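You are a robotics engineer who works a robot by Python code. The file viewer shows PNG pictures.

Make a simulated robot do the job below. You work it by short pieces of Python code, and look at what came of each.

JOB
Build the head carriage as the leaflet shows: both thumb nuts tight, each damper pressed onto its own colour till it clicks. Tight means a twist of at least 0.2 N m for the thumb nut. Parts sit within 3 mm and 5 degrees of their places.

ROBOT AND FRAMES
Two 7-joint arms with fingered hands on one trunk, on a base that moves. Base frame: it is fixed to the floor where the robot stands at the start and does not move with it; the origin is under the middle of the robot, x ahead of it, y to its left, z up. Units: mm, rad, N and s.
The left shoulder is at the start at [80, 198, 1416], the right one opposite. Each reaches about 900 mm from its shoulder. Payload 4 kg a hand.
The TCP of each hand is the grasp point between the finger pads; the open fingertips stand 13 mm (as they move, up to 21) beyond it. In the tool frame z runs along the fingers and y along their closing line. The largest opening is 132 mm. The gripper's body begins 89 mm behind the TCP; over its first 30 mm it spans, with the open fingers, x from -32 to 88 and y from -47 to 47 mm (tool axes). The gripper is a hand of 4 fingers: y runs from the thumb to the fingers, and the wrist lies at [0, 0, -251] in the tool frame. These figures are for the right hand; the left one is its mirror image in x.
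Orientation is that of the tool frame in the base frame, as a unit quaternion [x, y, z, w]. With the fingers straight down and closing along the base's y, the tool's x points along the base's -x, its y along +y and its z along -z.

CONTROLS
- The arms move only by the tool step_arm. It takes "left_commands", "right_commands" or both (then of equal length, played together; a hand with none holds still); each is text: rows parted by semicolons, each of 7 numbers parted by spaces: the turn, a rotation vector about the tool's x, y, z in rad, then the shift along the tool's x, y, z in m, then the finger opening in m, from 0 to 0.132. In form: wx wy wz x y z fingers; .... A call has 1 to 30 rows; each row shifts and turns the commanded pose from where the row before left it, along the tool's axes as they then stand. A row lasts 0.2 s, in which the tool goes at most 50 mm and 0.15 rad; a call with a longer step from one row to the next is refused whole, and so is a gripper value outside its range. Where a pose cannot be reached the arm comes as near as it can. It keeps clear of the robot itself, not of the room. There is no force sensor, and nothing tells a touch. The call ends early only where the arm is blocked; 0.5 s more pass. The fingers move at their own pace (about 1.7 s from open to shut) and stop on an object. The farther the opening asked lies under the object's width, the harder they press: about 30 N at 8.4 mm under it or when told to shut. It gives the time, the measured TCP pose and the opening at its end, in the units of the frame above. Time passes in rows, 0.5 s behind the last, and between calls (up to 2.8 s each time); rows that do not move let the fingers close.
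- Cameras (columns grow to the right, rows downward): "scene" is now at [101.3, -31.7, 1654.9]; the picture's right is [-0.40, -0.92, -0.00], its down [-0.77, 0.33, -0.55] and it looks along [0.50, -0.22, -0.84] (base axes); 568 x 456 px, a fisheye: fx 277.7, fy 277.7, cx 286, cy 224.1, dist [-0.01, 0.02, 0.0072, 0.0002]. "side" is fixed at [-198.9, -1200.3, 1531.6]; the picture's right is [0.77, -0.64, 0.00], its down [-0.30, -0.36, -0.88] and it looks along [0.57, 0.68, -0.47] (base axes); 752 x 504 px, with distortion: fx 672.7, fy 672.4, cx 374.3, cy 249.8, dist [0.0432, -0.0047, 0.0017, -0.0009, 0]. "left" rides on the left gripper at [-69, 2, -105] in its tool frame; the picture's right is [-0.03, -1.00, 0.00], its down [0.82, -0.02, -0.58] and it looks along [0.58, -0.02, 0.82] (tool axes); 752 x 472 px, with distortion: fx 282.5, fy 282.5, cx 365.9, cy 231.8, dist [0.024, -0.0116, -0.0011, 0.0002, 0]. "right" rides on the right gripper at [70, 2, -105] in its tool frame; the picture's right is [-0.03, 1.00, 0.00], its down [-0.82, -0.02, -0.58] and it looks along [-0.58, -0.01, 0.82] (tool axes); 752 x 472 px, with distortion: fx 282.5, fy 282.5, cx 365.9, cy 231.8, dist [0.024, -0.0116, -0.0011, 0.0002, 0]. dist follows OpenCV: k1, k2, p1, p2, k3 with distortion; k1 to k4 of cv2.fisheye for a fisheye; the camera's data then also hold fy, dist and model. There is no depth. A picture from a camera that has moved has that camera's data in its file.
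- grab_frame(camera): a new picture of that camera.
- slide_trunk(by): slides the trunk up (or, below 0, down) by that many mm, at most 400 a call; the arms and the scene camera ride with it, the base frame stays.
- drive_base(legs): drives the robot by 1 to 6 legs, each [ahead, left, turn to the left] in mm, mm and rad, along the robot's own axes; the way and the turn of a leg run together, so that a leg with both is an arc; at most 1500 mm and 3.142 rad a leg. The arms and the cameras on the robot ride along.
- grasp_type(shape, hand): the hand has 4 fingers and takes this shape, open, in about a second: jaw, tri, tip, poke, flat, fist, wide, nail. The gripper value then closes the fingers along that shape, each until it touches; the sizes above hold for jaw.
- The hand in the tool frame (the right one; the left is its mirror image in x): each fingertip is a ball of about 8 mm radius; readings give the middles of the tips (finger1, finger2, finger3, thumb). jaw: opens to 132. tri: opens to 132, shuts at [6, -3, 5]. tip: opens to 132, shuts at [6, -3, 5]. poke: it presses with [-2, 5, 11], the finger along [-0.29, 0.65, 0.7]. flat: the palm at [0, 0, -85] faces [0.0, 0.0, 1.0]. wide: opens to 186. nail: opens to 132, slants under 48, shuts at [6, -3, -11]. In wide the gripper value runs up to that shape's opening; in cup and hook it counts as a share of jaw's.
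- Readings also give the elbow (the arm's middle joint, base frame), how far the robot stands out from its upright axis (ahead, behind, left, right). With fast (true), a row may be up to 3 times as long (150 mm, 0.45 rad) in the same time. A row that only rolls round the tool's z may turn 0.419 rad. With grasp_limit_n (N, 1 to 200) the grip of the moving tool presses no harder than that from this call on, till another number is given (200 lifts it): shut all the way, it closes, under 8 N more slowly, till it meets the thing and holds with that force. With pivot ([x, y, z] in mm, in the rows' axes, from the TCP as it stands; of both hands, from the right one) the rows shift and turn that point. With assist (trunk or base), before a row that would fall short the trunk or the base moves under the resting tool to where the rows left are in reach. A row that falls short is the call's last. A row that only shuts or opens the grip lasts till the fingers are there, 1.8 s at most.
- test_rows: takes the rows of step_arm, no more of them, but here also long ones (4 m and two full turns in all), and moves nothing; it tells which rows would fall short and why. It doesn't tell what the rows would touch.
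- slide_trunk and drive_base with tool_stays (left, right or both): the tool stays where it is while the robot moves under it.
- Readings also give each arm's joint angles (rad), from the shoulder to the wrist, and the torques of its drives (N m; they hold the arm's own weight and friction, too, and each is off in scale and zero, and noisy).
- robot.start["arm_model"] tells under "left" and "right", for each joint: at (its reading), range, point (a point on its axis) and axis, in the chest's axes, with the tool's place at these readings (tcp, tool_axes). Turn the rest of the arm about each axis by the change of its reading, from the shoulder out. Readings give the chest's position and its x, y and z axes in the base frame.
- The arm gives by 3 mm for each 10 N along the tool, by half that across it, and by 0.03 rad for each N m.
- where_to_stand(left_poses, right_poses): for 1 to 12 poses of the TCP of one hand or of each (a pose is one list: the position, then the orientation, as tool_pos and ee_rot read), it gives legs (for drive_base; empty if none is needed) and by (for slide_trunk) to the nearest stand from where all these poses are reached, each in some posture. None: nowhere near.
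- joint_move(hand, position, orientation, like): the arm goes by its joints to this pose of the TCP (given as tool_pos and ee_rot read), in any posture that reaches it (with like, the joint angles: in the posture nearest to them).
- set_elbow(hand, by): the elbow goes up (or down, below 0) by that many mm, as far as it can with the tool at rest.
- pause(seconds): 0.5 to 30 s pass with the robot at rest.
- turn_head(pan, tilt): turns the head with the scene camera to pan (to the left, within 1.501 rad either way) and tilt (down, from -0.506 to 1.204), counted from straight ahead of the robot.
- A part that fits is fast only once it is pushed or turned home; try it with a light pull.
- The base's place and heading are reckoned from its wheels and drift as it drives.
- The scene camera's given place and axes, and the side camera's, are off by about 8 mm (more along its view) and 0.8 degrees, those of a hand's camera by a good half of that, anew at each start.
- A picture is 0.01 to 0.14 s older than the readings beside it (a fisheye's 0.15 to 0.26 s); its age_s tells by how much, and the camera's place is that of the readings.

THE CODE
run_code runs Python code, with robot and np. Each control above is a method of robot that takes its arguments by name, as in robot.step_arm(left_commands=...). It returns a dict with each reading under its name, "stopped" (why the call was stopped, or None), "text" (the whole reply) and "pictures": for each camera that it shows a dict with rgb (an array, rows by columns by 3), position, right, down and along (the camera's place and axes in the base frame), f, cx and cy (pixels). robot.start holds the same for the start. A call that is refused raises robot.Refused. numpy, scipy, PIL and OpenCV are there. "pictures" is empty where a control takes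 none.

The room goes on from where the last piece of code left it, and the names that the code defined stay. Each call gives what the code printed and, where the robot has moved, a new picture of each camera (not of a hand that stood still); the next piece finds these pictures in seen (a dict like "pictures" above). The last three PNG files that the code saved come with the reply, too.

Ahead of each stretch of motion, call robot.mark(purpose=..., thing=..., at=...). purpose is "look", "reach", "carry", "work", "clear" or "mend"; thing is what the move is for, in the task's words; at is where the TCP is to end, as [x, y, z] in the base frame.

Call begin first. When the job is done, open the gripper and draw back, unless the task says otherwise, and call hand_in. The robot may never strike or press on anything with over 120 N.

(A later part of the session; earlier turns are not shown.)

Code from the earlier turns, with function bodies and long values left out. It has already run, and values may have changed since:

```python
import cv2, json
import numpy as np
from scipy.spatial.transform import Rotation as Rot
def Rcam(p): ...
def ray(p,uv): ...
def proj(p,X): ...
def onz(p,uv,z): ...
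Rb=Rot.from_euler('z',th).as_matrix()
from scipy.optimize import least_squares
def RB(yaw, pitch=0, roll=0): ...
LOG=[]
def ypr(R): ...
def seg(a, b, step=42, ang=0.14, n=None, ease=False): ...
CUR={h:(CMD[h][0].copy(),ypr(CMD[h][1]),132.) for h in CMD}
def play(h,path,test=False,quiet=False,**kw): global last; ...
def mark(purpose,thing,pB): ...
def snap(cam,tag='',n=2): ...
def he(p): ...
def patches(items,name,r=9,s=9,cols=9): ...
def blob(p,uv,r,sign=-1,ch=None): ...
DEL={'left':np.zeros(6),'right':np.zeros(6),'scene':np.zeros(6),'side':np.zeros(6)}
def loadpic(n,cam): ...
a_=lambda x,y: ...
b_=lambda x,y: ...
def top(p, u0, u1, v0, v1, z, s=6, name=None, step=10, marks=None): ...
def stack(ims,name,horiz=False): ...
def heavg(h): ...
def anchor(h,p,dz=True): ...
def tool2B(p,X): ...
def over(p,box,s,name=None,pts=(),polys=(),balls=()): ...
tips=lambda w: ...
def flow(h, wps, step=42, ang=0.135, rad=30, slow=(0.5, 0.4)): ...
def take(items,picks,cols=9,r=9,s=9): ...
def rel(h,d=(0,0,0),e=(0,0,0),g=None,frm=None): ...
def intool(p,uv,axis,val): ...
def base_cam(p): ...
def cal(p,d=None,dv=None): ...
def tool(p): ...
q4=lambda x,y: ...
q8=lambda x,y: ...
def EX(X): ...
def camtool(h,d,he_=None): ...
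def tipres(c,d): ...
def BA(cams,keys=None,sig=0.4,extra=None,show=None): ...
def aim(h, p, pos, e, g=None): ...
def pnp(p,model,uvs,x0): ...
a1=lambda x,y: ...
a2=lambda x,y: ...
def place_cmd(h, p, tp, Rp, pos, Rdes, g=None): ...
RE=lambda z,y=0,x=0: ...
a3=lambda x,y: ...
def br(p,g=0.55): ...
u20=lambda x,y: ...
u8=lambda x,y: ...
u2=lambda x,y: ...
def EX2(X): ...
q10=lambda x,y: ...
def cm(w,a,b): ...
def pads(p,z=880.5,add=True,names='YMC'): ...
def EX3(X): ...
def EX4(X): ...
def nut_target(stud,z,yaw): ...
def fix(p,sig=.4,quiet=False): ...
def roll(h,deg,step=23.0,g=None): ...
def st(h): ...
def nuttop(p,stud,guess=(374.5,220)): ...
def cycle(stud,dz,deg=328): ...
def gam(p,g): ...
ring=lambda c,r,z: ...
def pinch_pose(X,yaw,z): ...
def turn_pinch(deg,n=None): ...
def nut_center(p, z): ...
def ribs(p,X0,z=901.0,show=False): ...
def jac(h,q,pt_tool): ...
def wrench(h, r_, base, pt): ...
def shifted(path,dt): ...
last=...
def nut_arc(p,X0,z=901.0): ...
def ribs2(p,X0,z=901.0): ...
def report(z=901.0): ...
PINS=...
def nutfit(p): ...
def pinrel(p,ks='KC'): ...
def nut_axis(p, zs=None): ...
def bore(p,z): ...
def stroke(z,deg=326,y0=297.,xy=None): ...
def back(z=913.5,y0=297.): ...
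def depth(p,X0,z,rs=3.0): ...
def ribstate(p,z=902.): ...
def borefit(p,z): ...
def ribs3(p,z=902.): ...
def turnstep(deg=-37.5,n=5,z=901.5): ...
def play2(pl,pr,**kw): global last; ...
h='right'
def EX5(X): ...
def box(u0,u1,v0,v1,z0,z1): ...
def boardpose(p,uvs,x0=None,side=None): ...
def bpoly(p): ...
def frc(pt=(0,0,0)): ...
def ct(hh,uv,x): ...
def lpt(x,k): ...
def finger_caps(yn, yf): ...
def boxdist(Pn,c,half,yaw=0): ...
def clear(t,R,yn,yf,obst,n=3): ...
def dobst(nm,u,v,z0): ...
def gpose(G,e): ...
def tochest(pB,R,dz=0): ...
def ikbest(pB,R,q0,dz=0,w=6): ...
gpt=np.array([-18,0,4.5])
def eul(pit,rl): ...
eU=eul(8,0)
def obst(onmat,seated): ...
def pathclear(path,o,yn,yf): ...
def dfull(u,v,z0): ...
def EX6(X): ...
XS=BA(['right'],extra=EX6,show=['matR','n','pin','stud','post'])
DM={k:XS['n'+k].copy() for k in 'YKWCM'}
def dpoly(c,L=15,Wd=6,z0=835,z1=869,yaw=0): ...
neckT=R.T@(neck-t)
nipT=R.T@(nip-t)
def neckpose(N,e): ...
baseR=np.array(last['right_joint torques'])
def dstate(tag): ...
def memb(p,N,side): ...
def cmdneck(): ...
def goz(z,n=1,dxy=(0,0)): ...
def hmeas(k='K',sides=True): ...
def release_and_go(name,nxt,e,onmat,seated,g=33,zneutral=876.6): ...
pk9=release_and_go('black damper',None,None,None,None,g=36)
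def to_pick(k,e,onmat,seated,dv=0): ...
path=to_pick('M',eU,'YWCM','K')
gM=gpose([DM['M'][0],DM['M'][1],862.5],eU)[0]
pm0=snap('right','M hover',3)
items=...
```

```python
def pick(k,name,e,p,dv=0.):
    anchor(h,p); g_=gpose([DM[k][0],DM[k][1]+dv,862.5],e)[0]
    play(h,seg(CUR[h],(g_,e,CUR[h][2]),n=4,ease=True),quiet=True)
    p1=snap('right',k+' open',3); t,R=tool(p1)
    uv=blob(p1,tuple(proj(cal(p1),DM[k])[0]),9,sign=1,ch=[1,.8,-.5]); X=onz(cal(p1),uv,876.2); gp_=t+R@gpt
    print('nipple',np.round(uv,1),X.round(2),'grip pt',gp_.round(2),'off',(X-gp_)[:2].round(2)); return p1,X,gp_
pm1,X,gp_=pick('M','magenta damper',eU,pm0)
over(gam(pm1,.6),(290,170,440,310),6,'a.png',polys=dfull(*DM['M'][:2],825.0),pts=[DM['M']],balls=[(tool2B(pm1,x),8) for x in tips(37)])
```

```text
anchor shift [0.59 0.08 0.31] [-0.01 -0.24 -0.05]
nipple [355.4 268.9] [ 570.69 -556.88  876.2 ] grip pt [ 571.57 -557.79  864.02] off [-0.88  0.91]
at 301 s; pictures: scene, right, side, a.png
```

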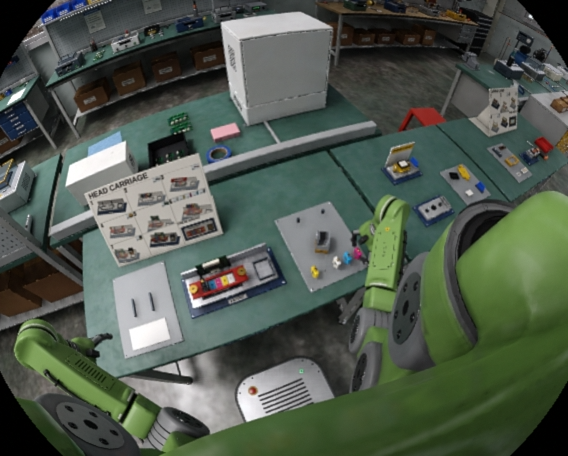

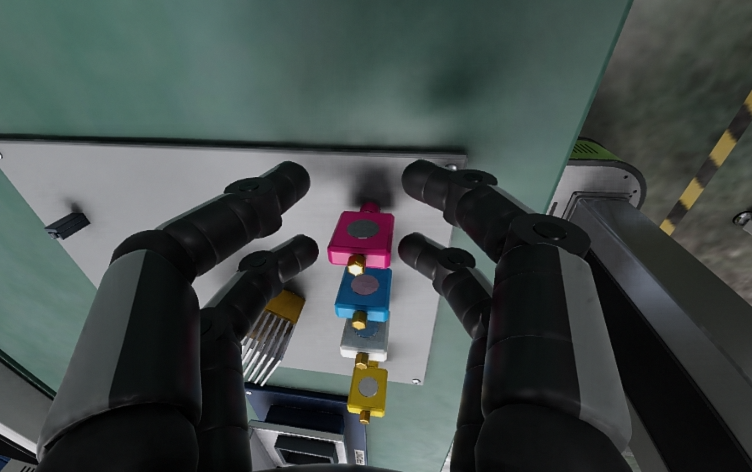

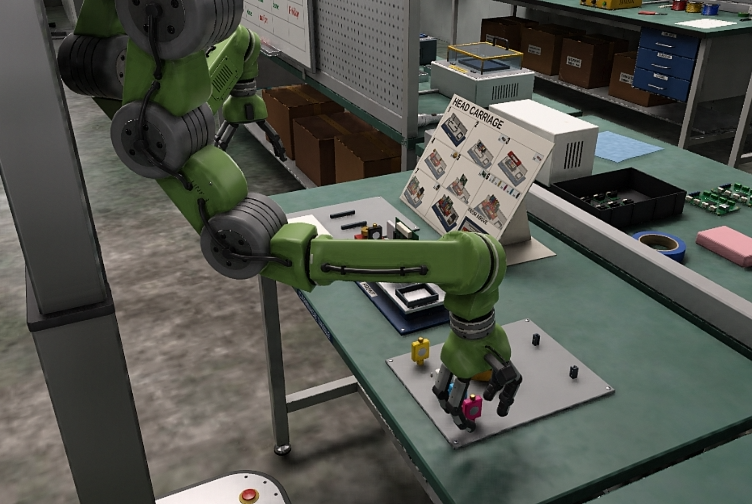

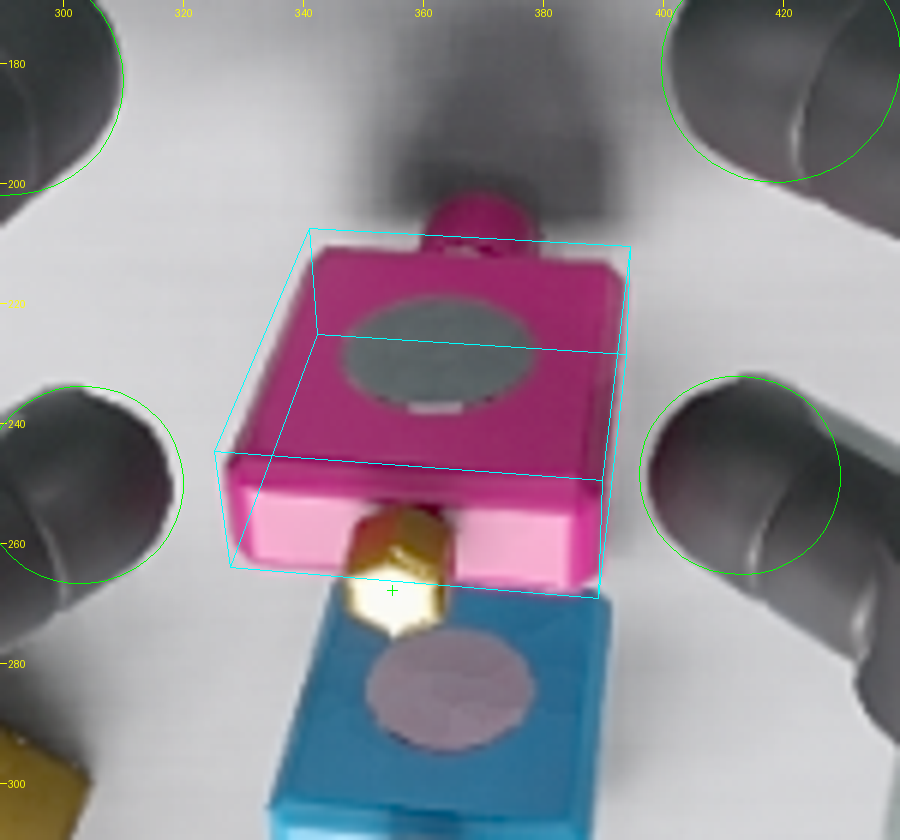

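```python
def close_on(k,d):
    a=rel(h,d); s=(a[0],a[1],0)
    play(h,[a,s,s,s] if np.linalg.norm(d)>0 else [s,s,s],quiet=True); st(h); return snap('right',k+' grip',3)
pm2=close_on('M',(-0.8,0.4,-1.3))
t,R=tool(pm2); print('grip pt',t+R@gpt)
stack([over(gam(q,.6),(310,185,410,290),8,polys=dfull(*DM['M'][:2],825.0),pts=[DM['M'],[DM['M'][0],DM['M'][1]-5,825]]) for q in (pm1,pm2)],'a.png',horiz=True)
```

```text
t 306.5 pos [ 570.28 -575.56  866.7 ] dz 1.0 yawerr 0.04 j7 -1.314 tq [-0.18, 7.77, 12.76, 8.19, 0.38, -0.11, 0.05] w 5.1 
   tips [[17.8, 7.2, 4.6], [-18.4, 19.8, 4.8], [-17.9, -18.4, 4.2], [18.0, -1.7, 4.0]]
grip pt [ 570.45 -557.94  862.09]
at 307 s; pictures: scene, right, side, a.png
```

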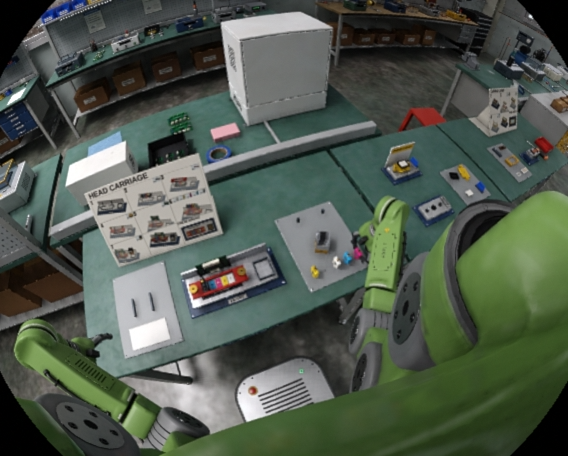

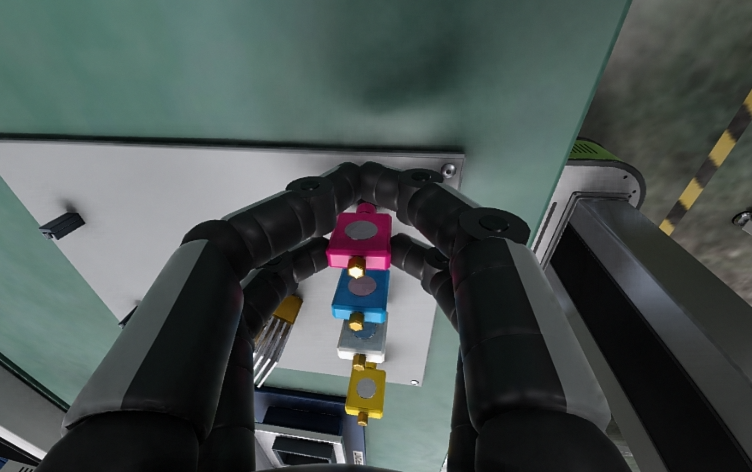

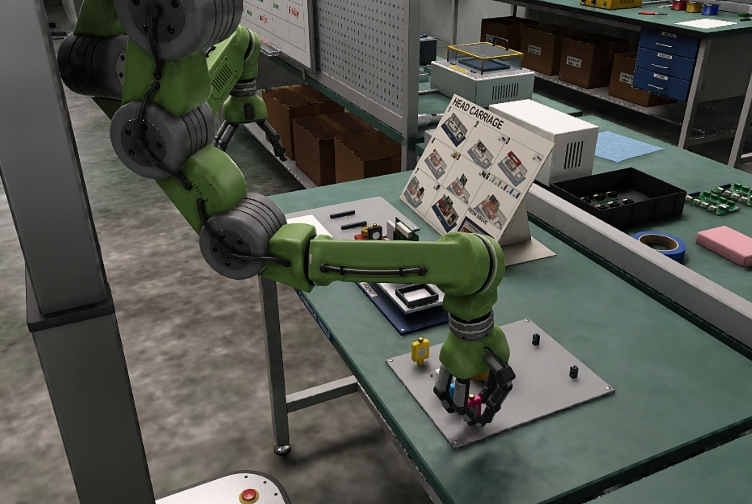

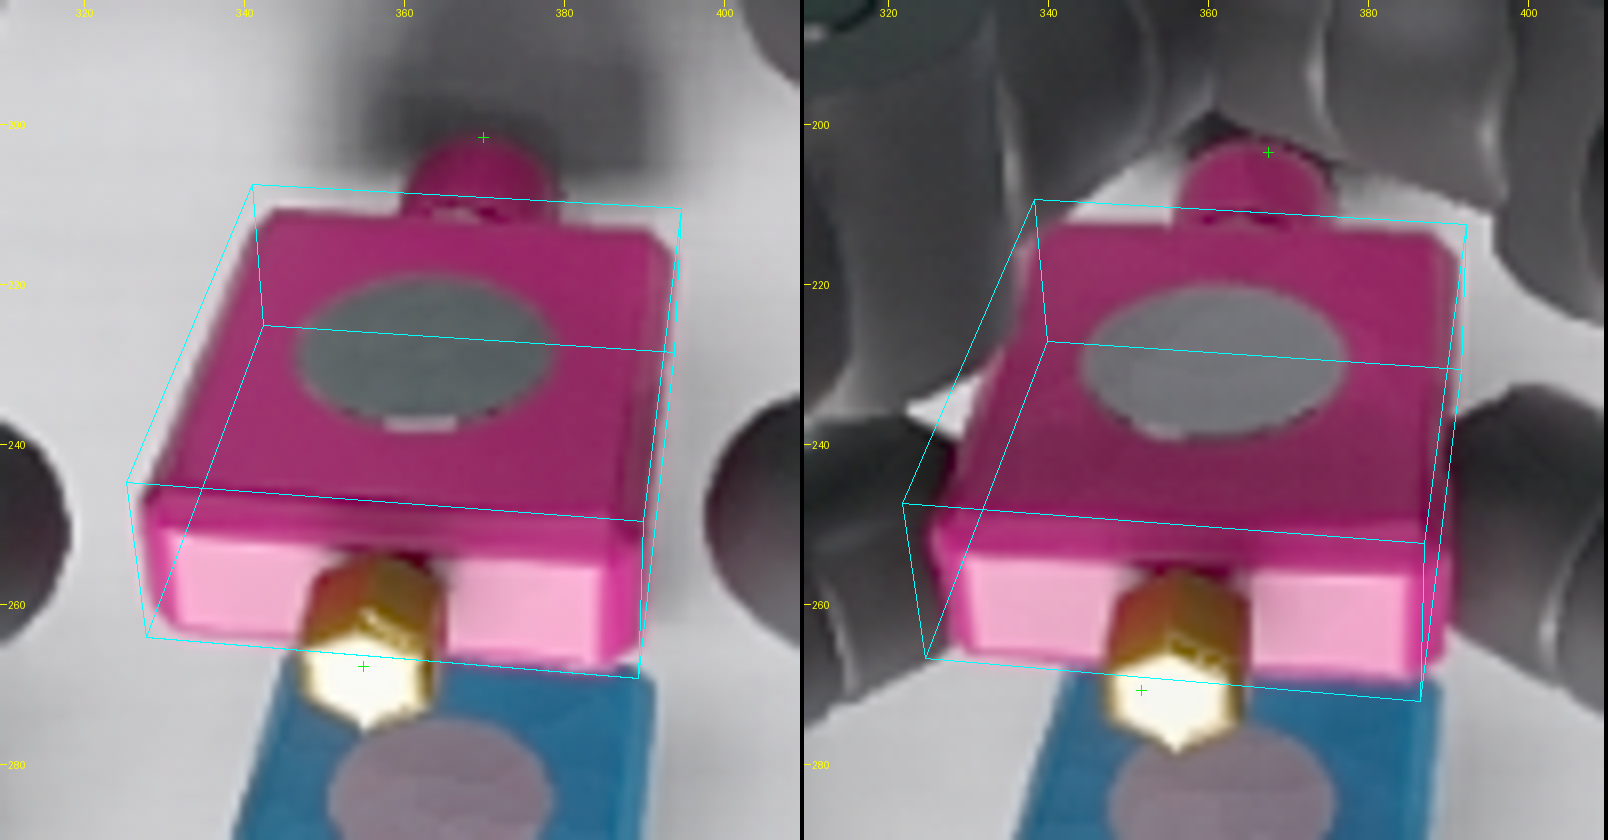

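```python
def onv(p,uv,v):
    o,d=ray(cal(p),uv); return o+d*(v-o[1])/d[1]
ref={'nip':(355.4,268.9),'mem':(362.5,228.3),'neck':(369.7,201.3),'ln':(330,250.5),'rn':(384.5,255),'rf':(385,267.5),'lf':(331.5,262.5)}
O=np.r_[onz(cal(pm1),ref['nip'],876.2)[:2],825.0]
print('O',O); print({k:(onz(cal(pm1),ref[k],869)-O).round(2).tolist() for k in('ln','rn','rf','lf')},'mem',(onv(pm1,ref['mem'],O[1]-6.2)-O).round(2),'neck',(onz(cal(pm1),ref['neck'],825)-O).round(2))
```

```text
O [ 570.69 -556.85  825.  ]
{'ln': [13.23, -3.55, 44.0], 'rn': [-12.43, -3.38, 44.0], 'rf': [-12.8, 4.32, 44.0], 'lf': [13.22, 3.96, 44.0]} mem [ 0.19 -6.2  27.95] neck [ 0.28 -6.06  0.  ]
at 307 s; pictures: none, as the robot has not moved
```

```python
DMOD={'nip':(0,0,51.2),'mem':(.1,-6.2,27.95),'neck':(.15,-6.05,0),'ln':(13.1,-3.5,44),'rn':(-12.6,-3.4,44),'rf':(-12.7,4.25,44),'lf':(13.1,4.0,44)}
def dpose(p,f,z0,zs=.35):
    c=cal(p); M=np.array([DMOD[k] for k in f]); U=np.array([f[k] for k in f]); t,R=tool(p); g_=t+R@gpt
    def res(x): return np.r_[((proj(c,M@Rot.from_euler('ZYX',x[3:],degrees=True).as_matrix().T+x[:3])-U)/.35).ravel(),(x[2]-z0)/zs,x[3:]/4]
    r=least_squares(res,np.r_[g_[:2],z0,0,0,0]); sd=np.sqrt(np.diag(np.linalg.inv(r.jac.T@r.jac)))
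    print('damper',r.x.round(2),'+-',sd.round(1),'rms',np.std(r.fun[:-4]).round(2)); return r.x[:3],Rot.from_euler('ZYX',r.x[3:],degrees=True).as_matrix()
dpose(pm1,ref,825)
Nm,Rm=dpose(pm2,{'nip':(355.8,272),'mem':(360.5,229.5),'neck':(366,202),'ln':(329,254),'rn':(384.8,256.5),'rf':(385.3,269.3),'lf':(330.5,266.2)},825.2)
def plan_carry(k,p,N,Rm,onmat,seated,zh=892.0):
    global neckT,nipT,RT
    t,R=tool(p); neckT=R.T@(N-t); RT=R.T@Rm; nipT=neckT+RT@[0,0,51.2]
    anchor(h,p); e0=CUR[h][1]; e1=ypr(Rm.T@R); print('place ypr',e1)
    pn=np.array(PINS[k]); top_=930 if seated else 905
    wps=[(neckpose([N[0],N[1],886],e0),e0,0),(neckpose([630,pn[1]-75,915],e1),e1,0),(neckpose([pn[0],pn[1]-3,912],e1),e1,0),(neckpose([pn[0],pn[1],zh],e1),e1,0)]
    return wps,e1
wps,e1=plan_carry('M',pm2,Nm,Rm,'YWC','K')
path=flow(h,wps,rad=25,step=42,slow=(.25,.3))
print(len(path),pathclear(path,obst('YWC','K'),4,19.5)); print(np.array([p+RB(*e)@neckT for p,e,g in path]).round(0).tolist())
ts=neckpose([641.5,PINS['M'][1],877],e1); print(clear(ts,RB(*e1),4,19.5,obst('','K')),clear(ts,RB(*e1),24.5,24.5,obst('','K')))
```

```text
damper [ 570.81 -556.89  825.07   -0.11   -0.09    0.03] +- [0.2 0.3 0.3 0.5 0.3 0.4] rms 0.38
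damper [ 571.52 -557.89  825.45    0.35   -2.81   -0.56] +- [0.2 0.3 0.3 0.5 0.3 0.4] rms 0.59
anchor shift [ 0.38 -0.7   0.94] [-0.01  0.12 -0.16]
place ypr [89.65  5.31  0.35]
15 [((8.7, 'conn', 'far-1dist'), 14), ((16.1, 'conn', 'far-1dist'), 13)]
[[572.0, -558.0, 835.0], [572.0, -555.0, 874.0], [577.0, -522.0, 889.0], [583.0, -483.0, 892.0], [589.0, -444.0, 895.0], [595.0, -406.0, 898.0], [601.0, -367.0, 901.0], [607.0, -328.0, 904.0], [613.0, -289.0, 907.0], [619.0, -250.0, 910.0], [625.0, -212.0, 913.0], [632.0, -173.0, 914.0], [638.0, -134.0, 913.0], [642.0, -110.0, 904.0], [642.0, -108.0, 892.0]]
[(-1.3, 'conn', 'far-1mid'), (0.0, 'conn', 'far-1dist'), (7.9, 'board', 'far-1mid')] [(-4.7, 'conn', 'far-1mid'), (-3.4, 'conn', 'far-1dist'), (4.3, 'conn', 'near-1mid')]
at 307 s; pictures: none, as the robot has not moved
```

```python
def carry_path(k,N,e1,zh=892.0,side=-1):
    e0=CUR[h][1]; pn=np.array(PINS[k])
    wps=[(neckpose([N[0],N[1],888],e0),e0,0),(neckpose([628,min(pn[1]-75,-215),918],e1),e1,0),(neckpose([pn[0]-1,pn[1]-3,916],e1),e1,0),(neckpose([pn[0],pn[1],zh],e1),e1,0)]
    return flow(h,wps,rad=25,step=42,slow=(.25,.3))
e1=e1+[0,1.2,0]; path=carry_path('M',Nm,e1)
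mark('carry','magenta damper',neckpose([641.5,PINS['M'][1],877],e1))
play(h,path)
pm3=snap('right','M over',3); t,R=tool(pm3); N=t+R@neckT; print('neck',N)
items=[('pin'+k,pm3,tuple(proj(cal(pm3),PINS[k])[0])) for k in 'YW']+[('nutR',pm3,tuple(proj(cal(pm3),[641.5,-185.9,901])[0]))]
patches(items,'b.png',r=11,s=10,cols=5)
def dover(p,name=None):
    t,R=tool(p); pts=[t+R@(neckT+RT@np.array(x)) for x in DMOD.values()]
    return over(gam(p,.6),(310,180,410,290),8,name,pts=pts)
dover(pm3,'a.png')
```

```text
t 310.5 right pos [ 639.93 -125.87  934.2 ] ypr [89.76  6.8   0.55] err [-0.95  0.29  1.2 ] rot [ 0.19 -0.29  0.1 ] w 5.1 
   q [-0.559, -0.096, 0.667, 1.295, 2.311, 2.192, -0.222] tq [0.29, 9.05, 13.23, 8.07, -0.07, -0.12, 0.04]
neck [ 641.01 -107.34  893.54]
at 311 s; pictures: scene, right, side, b.png, a.png
```

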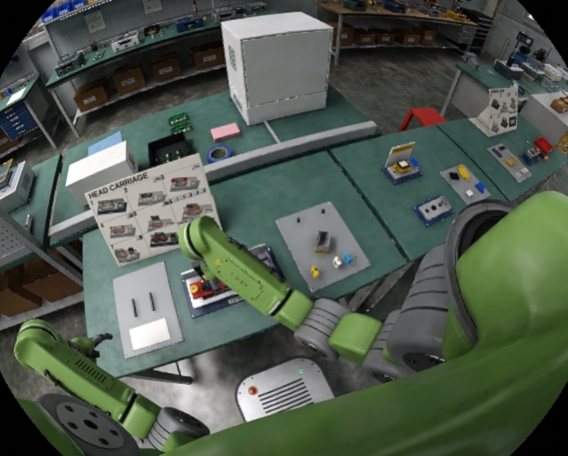

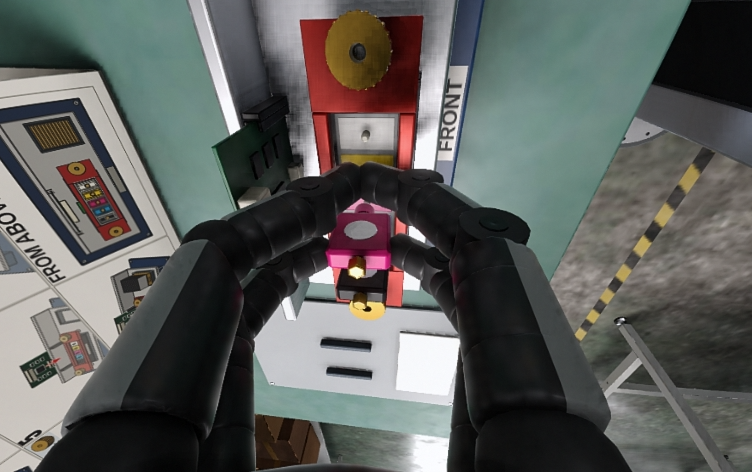

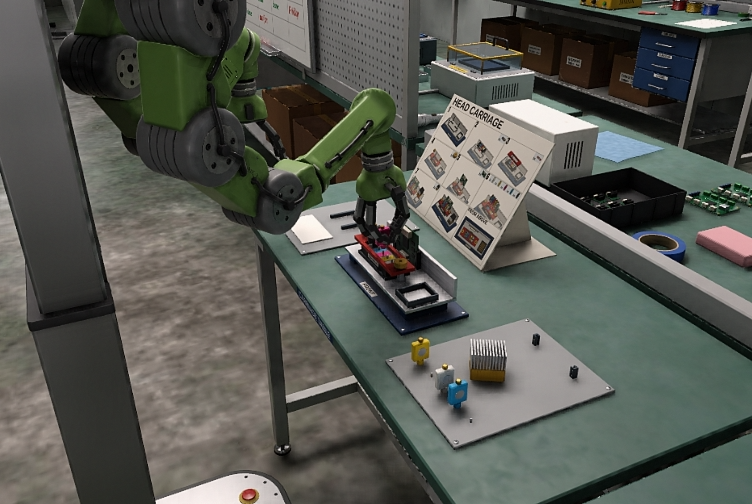

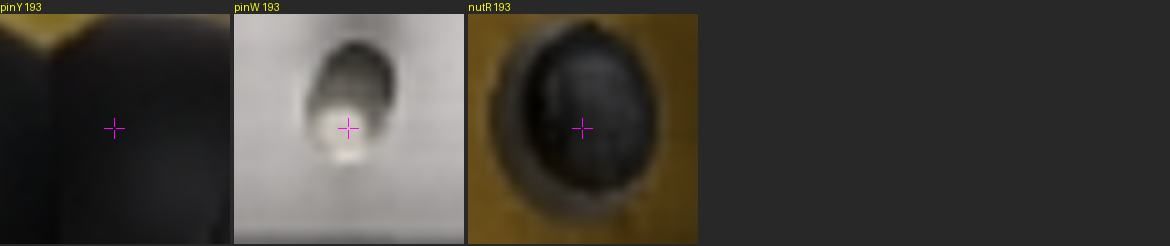

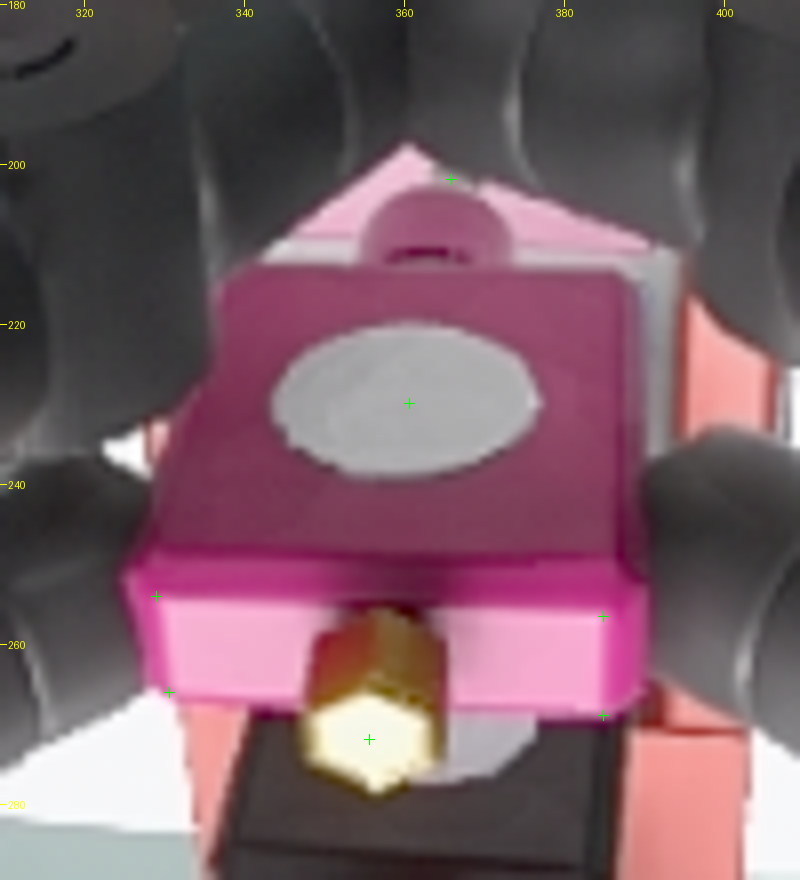

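```python
def refit(p,f):
    global neckT,nipT,RT
    t,R=tool(p); N,Rm=dpose(p,f,(t+R@neckT)[2]); neckT=R.T@(N-t); RT=R.T@Rm; nipT=neckT+RT@[0,0,51.2]; return N,Rm
N,Rm=refit(pm3,{'nip':(355.8,272),'mem':(360.2,229.4),'neck':(364.2,202.3),'ln':(329.3,254),'rn':(384.8,255.2),'rf':(385,268.2),'lf':(330.5,266.8)})
pinoff=onz(cal(pm3),np.array(items[1][2])+[-.6,.2],887.1)-PINS['W']; print('pinoff',pinoff, onz(cal(pm3),np.array(items[2][2])+[-.8,-.6],901)-[641.5,-185.9,901])
def dstate(tag):
    p=snap('right',tag,3); t,R=tool(p); N=t+R@neckT
    w,s_,_=wrench('right',last,baseR,tuple(neckT)); F=Rb.T@np.array(last['chest axes']).T@w[:3]
    c=camtool('right',DEL['right']); u0=proj(c,neckT+RT@np.array(DMOD['mem']))[0]
    g=p['rgb'].astype(float); sat=(g.max(2)-g.min(2)); q=dict(p); q['rgb']=np.repeat(sat[...,None],3,2)
    try: uv=np.array(blob(q,tuple(u0),19,sign=-1))-u0
    except Exception: uv=np.zeros(2)
    print(tag,'t',last['clock'],'neck',N.round(1),'cmd',cmdneck().round(1),'F',F.round(1),'mem shift px',uv.round(1),'tips',last['right_fingertips'][1:3]); return p,N,F
def align_and_enter(k,p,N,Rm,pinoff,resid=1.2,z=882.5):
    global baseR
    baseR=np.array(last['right_joint torques']); dstate(k+' hover')
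    Rdes=Rot.from_euler('y',-resid,degrees=True).as_matrix(); tgt_=np.array(PINS[k])+pinoff
    a=place_cmd(h,p,N,Rm,[tgt_[0],tgt_[1],889.5],Rdes); b=rel(h,(0,0,z-889.5),frm=a); print('to',a)
    play(h,[a]+seg(a,b,n=3),quiet=True); return dstate(k+' on')
print(Rot.from_matrix(Rm).as_euler('ZYX',degrees=True))
p,N,F=align_and_enter('M',pm3,N,Rm,np.array([0.35,0,0]),resid=1.5)
```

```text
damper [ 641.89 -107.11  893.59    0.7    -2.72    0.69] +- [0.2 0.3 0.3 0.5 0.3 0.3] rms 0.84
pinoff [0.32 0.11 0.  ] [ 0.31 -0.21  0.  ]
[ 0.7  -2.72  0.69]
M hover t 310.5 neck [ 641.9 -107.1  893.6] cmd [ 642.4 -107.5  892. ] F [0. 0. 0.] mem shift px [0.1 0.3] tips [[-18.4, 19.8, 4.8], [-17.9, -18.4, 4.2]]
to (array([ 641.53, -126.28,  929.17]), array([88.92,  5.3 , -0.43]), 0)
M on t 311.6 neck [ 641.8 -107.2  882.8] cmd [ 642.4 -108.1  881. ] F [ 1.   1.1 -1.6] mem shift px [-0.3  0.8] tips [[-18.4, 19.8, 4.8], [-17.9, -18.4, 4.2]]
at 312 s; pictures: scene, right, side
```

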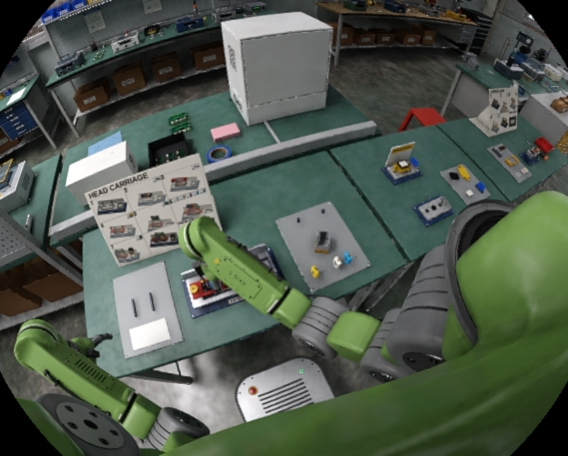

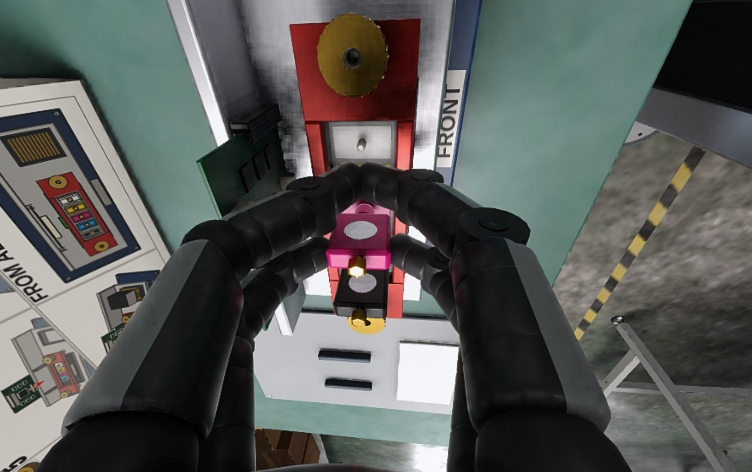

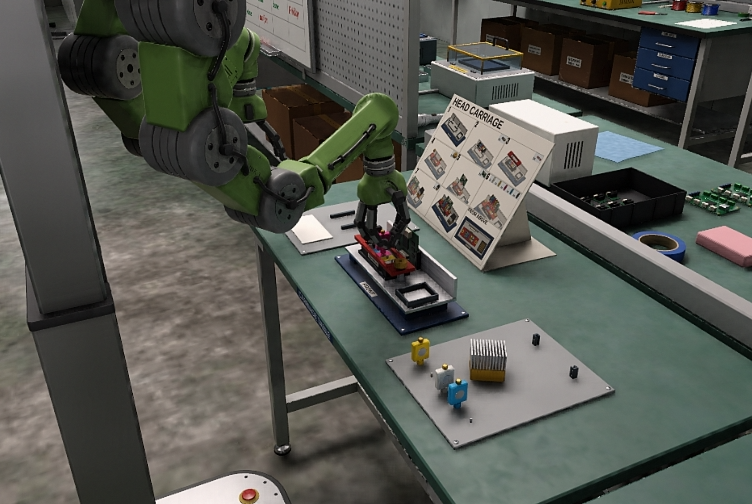

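```python
mark('work','magenta damper',CUR[h][0]+[0,0,-5.8])
goz(875,n=2); p,N,F=dstate('M seat')
goz(867,n=2); pm5,N,F=dstate('M press')
def both(p,ks,name=None): return over(gam(p,.6),(300,180,420,350),6,name,polys=sum([dfull(641.55,PINS[k][1],877) for k in ks],[]),pts=[[641.55,PINS[k][1],928.2] for k in ks])
both(pm5,'KM','a.png')
```

```text
M seat t 312.5 neck [ 641.4 -107.1  878.3] cmd [ 642.4 -108.1  875. ] F [ 0.3 -0.4 -3. ] mem shift px [-0.4  1. ] tips [[-18.4, 19.8, 4.8], [-17.9, -18.4, 4.2]]
M press t 313.4 neck [ 641.9 -106.8  877.1] cmd [ 642.4 -108.1  867. ] F [  2.6   1.6 -18.5] mem shift px [-1.1  2.4] tips [[-18.5, 19.6, 3.8], [-17.9, -18.4, 4.2]]
at 313 s; pictures: scene, right, side, a.png
```

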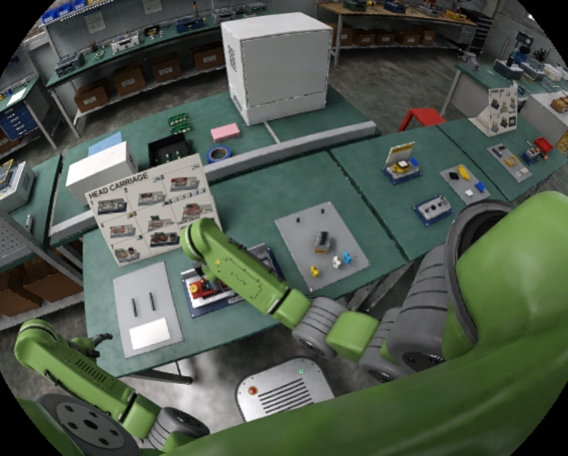

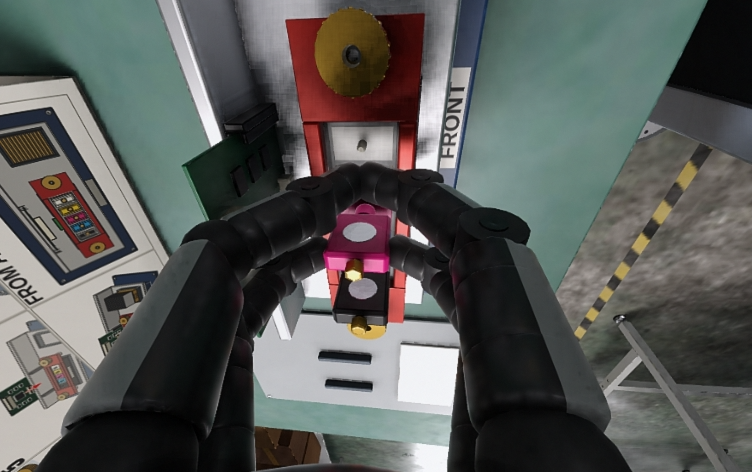

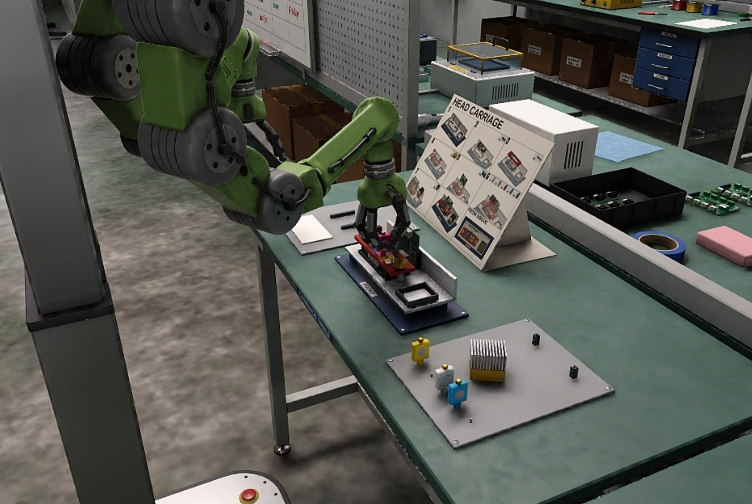

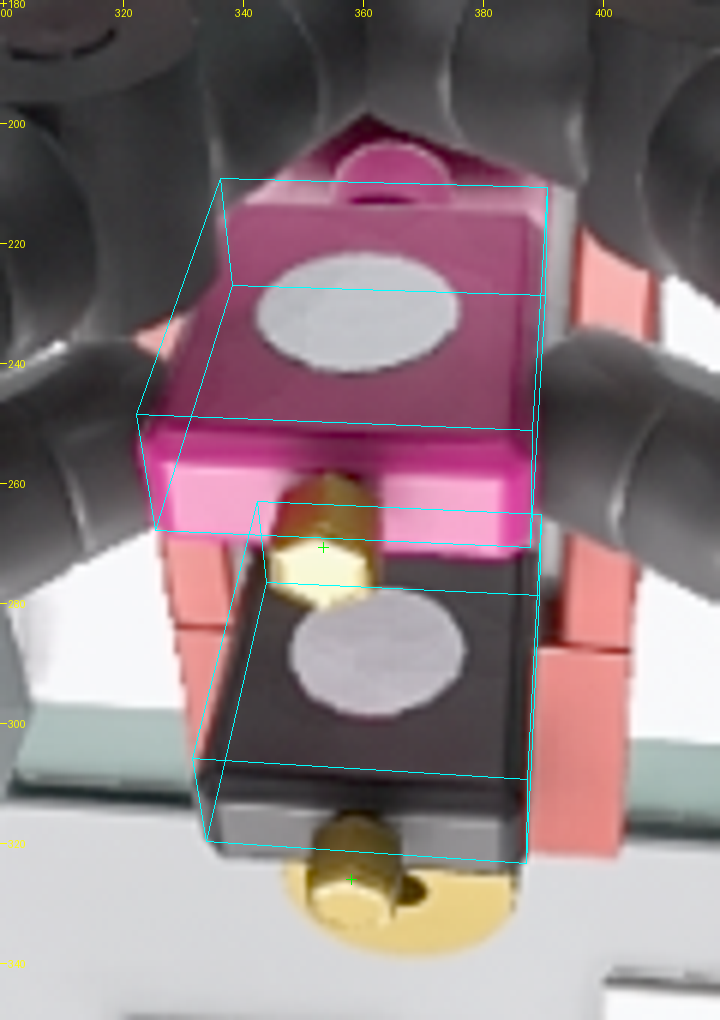

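```python
def gap(p):
    # membrane of the held damper against the right nut's bore, in world height
    t,R=tool(p); c=cal(p); u0=proj(c,t+R@(neckT+RT@np.array(DMOD['mem'])))[0]
    g=p['rgb'].astype(float); q=dict(p); q['rgb']=np.repeat((g.max(2)-g.min(2))[...,None],3,2); um=np.array(blob(q,tuple(u0+[-.5,1.5]),19,sign=-1))
    un=np.array(blob(p,tuple(proj(c,[641.5,-185.9,901])[0]),15,sign=-1,ch=[1,.6,-1.2]))
    return um.round(2),un.round(2)
print(gap(pm5))
goz(876.8,n=2); p,N,F=dstate('M ease'); print(gap(p)); pe=p
goz(878.3,n=1); p,N,F=dstate('M pull'); print(gap(p)); pm6=p
```

```text
(array([358.86, 232.24]), array([353.42,  57.77]))
M ease t 314.1 neck [ 641.5 -106.9  877.8] cmd [ 642.4 -108.1  876.8] F [-0.2 -1.  -2.8] mem shift px [-1.3  1.3] tips [[-18.5, 19.6, 3.8], [-17.9, -18.4, 4.2]]
(array([358.62, 231.09]), array([353.25,  58.12]))
M pull t 314.5 neck [ 640.7 -107.   878.1] cmd [ 642.4 -108.1  878.3] F [-2.4 -2.5  2.2] mem shift px [-1.8  1.4] tips [[-17.6, 18.7, 4.0], [-17.9, -18.4, 4.2]]
(array([358.2 , 231.14]), array([352.67,  59.16]))
at 315 s; pictures: scene, side
```

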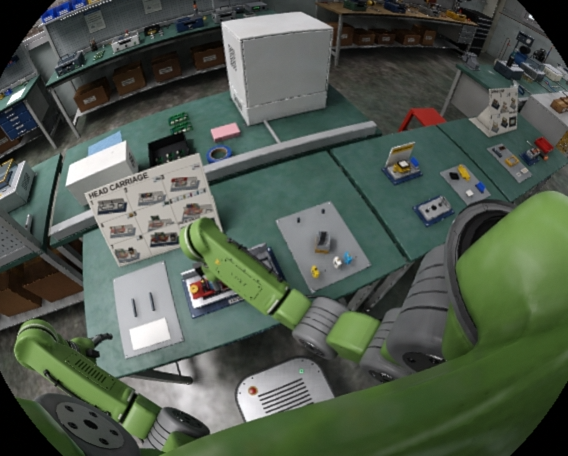

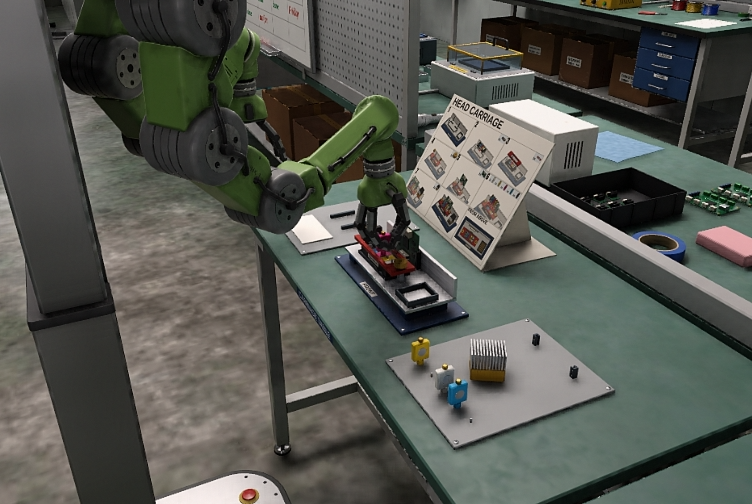

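```python
def track(p0,p1,uv,r=11):
    g0=cv2.cvtColor(p0['rgb'],cv2.COLOR_RGB2GRAY).astype(np.float32); g1=cv2.cvtColor(p1['rgb'],cv2.COLOR_RGB2GRAY).astype(np.float32)
    T=cv2.getRectSubPix(g0,(2*r+1,2*r+1),tuple(map(float,uv))); W=np.array([[1,0,uv[0]-r],[0,1,uv[1]-r]],np.float32)
    S=cv2.getRectSubPix(g1,(2*r+17,2*r+17),tuple(map(float,uv))); m=cv2.matchTemplate(S,T,cv2.TM_CCOEFF_NORMED); y,x=np.unravel_index(m.argmax(),m.shape); W[0,2]+=x-8; W[1,2]+=y-8
    try: cc,W=cv2.findTransformECC(T,g1,W,cv2.MOTION_TRANSLATION,(3,50,1e-4),None,1)
    except Exception: return None,0
    return np.array([W[0,2]+r,W[1,2]+r]),cc
STAT=[[641.5,-185.9,901],[641.5,-147.75,887],[615.5,-197.8,887],[667.5,-197.8,887],[691.3,-162,897],[695,-157.8,932],[585,-172,828],[585,-150,828],[680,104,832],[712,104,832],[680,204,832],[813.6,274,825],[850,-40,841],[880,0,885],[900,50,920],[610,130,826]]
def lifted(p0,p1,extra=()):
    c0=cal(p0); pts=[];obs=[]
    for X in STAT+list(extra):
        uv=proj(c0,X)[0]
        if not(22<uv[0]<730 and 22<uv[1]<450): continue
        if np.median(p0['rgb'][int(uv[1])-9:int(uv[1])+10,int(uv[0])-9:int(uv[0])+10])<30 and X[2]<900: continue
        u1,cc=track(p0,p1,uv)
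        if cc>.9: pts.append(X); obs.append(u1)
    pts=np.array(pts); obs=np.array(obs); t0,R0=tool(p0)
    def cam(x):
        q=dict(c0); Rr=Rot.from_rotvec(x[3:]/1000).as_matrix(); q['position']=t0+Rr@(c0['position']-t0)+x[:3]
        for a in('right','down','along'): q[a]=Rr@c0[a]
        return q
    r=least_squares(lambda x:np.r_[((proj(cam(x),pts)-obs)/.12).ravel(),x/np.array([3,3,3,6,6,6])],np.zeros(6),loss='soft_l1'); sd=np.sqrt(np.diag(np.linalg.inv(r.jac.T@r.jac)))
    Xm=t0+R0@(neckT+RT@np.array(DMOD['mem'])); um0=proj(c0,Xm)[0]; um1,cc=track(p0,p1,um0,r=19); X1=onv({**p1,'bc':(cam(r.x)['position'],Rcam(cam(r.x))),'dv':-DEL['right']},um1,Xm[1])
    print('n',len(pts),'hand moved',r.x[:3].round(2),'+-',sd[:3].round(2),'rms',np.std(r.fun[:-6]).round(1),'damper moved',(X1-Xm).round(2)); return (X1-Xm)[2]
ex=[[641.5,-74,905],[641.5,-67.7,929]]
seatp=[q for q in LOG if q.get('tag')=='M seat'][-1]
lifted(pe,pm5,ex); lifted(pe,pm6,ex); lifted(pe,seatp,ex)
```

```text
n 15 hand moved [ 0.    0.19 -1.36] +- [0.04 0.03 0.07] rms 4.9 damper moved [-0.06  0.    0.03]
n 15 hand moved [-0.22 -0.09  0.34] +- [0.03 0.03 0.06] rms 4.9 damper moved [0.01 0.   0.02]
n 15 hand moved [ 0.03 -0.06  0.46] +- [0.05 0.03 0.08] rms 14.0 damper moved [-0.37  0.    0.04]
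at 315 s; pictures: none, as the robot has not moved
```

```python
def release(name,zneutral,g=32,fw=-1.0):
    a=rel(h,(0,0,zneutral-cmdneck()[2])); b=(a[0]+[fw,0,0.3],a[1],g); c_=rel(h,(-0.5,0,22),frm=b)
    mark('clear',name,c_[0])
    play(h,[a,b,b,b],quiet=True); T=np.array(last['right_fingertips']); print('open tips',T.tolist(),last['right_gripper_width'])
    if np.abs(T[1:3,1]).min()<21.5 or np.abs(T[:,1]).min()<18: print('NOT OPEN'); return None
    play(h,seg(b,c_,n=2),quiet=True)
    p=snap('right','released '+name,3); anchor(h,p); return p
pm7=release('magenta damper',876.5)
if pm7:
    both(pm7,'KM','a.png')
    path=to_pick('C',eU,'YWC','KM',dv=-1.0)
```

```text
open tips [[17.9, 24.4, 4.4], [-18.4, 25.6, 5.4], [-17.5, -24.5, 5.0], [18.4, -24.6, 5.6]] 31.7
anchor shift [-1.4   0.62  1.6 ] [0.24 0.31 0.26]
12 [((11.9, 'C', 'far1dist'), 11), ((21.2, 'Cnip', 'far1dist'), 10)]
at 317 s; pictures: scene, right, side, a.png
```

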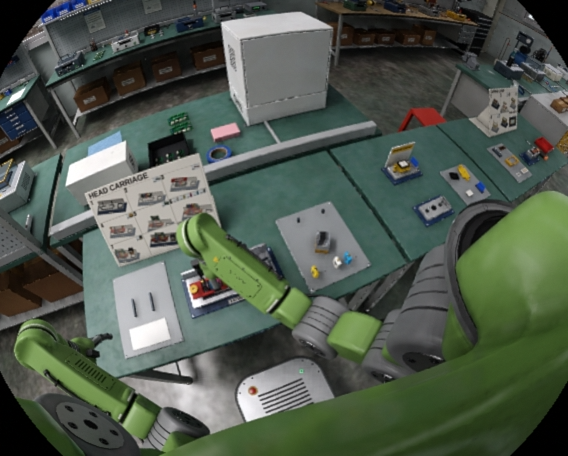

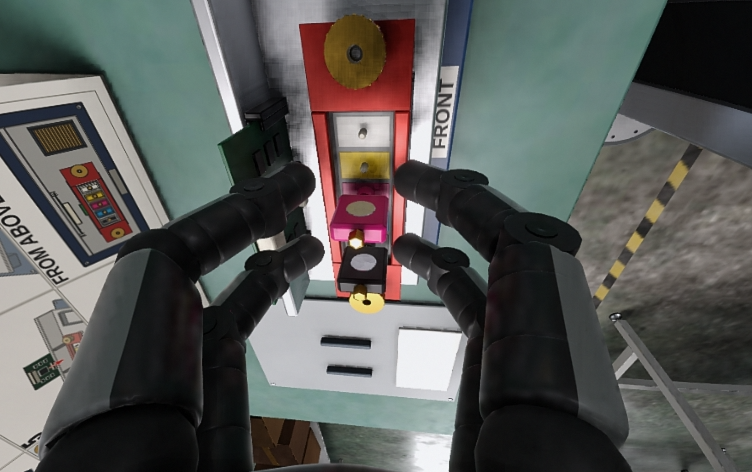

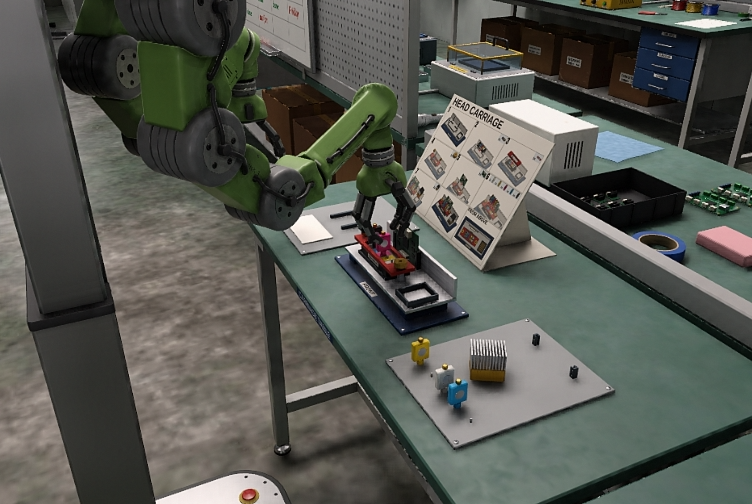

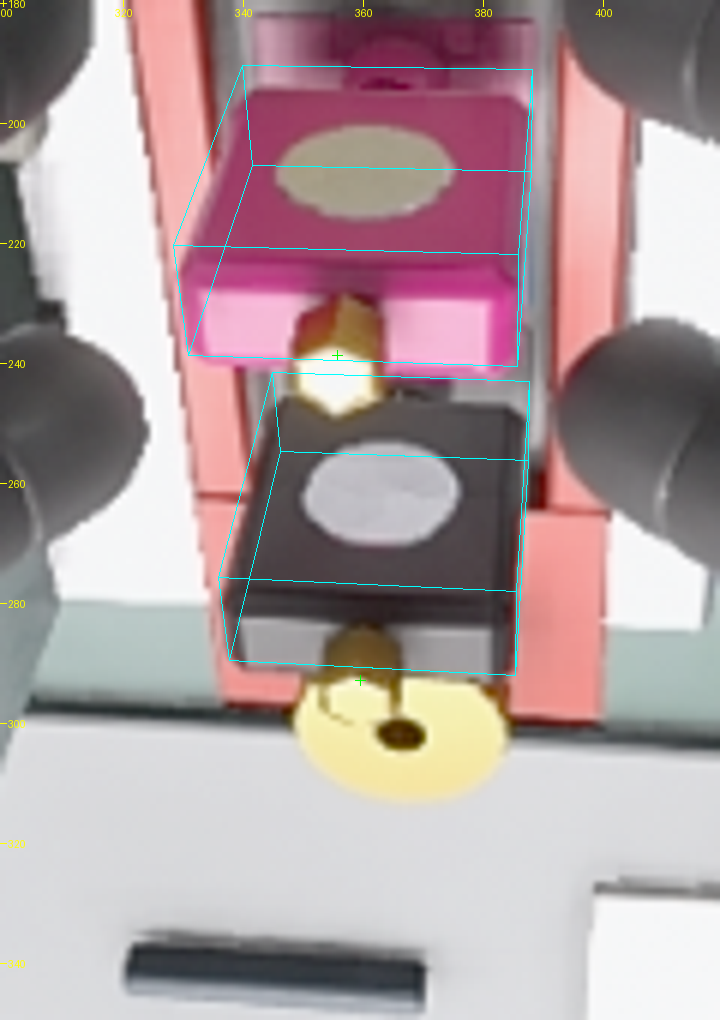

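```python
mark('reach','cyan damper',gpose([DM['C'][0],DM['C'][1]-1,862.5],eU)[0])
play(h,path,quiet=True)
pc0=snap('right','C hover',3)
def pick(k,e,p,dv=0.):
    uv=blob(p,tuple(proj(cal(p),DM[k])[0]),8,sign=1,ch=[1,.8,-.5]); X=onz(cal(p),uv,876.2); print('hover nipple',(X-DM[k]).round(2)); 
    if np.linalg.norm(X-DM[k])>2.5: X=DM[k]
    anchor(h,p); g_=gpose([X[0]-.5,(X[1]+DM[k][1])/2+dv,861.5],e)[0]
    play(h,seg(CUR[h],(g_,e,CUR[h][2]),n=4,ease=True),quiet=True)
    p1=snap('right',k+' open',3); t,R=tool(p1)
    uv=blob(p1,tuple(proj(cal(p1),DM[k])[0]),9,sign=1,ch=[1,.8,-.5]); X=onz(cal(p1),uv,876.2); gp_=t+R@gpt
    print('nipple',np.round(uv,1),(X-DM[k]).round(2),'grip pt',gp_.round(2),'off',(X-gp_)[:2].round(2)); return p1,X,gp_
pc1,X,gp_=pick('C',eU,pc0,dv=-1.0)
over(gam(pc1,.6),(290,170,440,310),5,'a.png',polys=dfull(*DM['C'][:2],825.0),pts=[DM['C']],balls=[(tool2B(pc1,x),8) for x in tips(38)])
```

```text
hover nipple [ 0.26  0.91 -0.06]
anchor shift [-1.23 -0.17  1.49] [-0.03 -0.19 -0.36]
nipple [353.1 271.5] [-0.34 -0.11 -0.06] grip pt [ 571.02 -517.21  860.66] off [-0.47 -0.67]
at 321 s; pictures: scene, right, side, a.png
```

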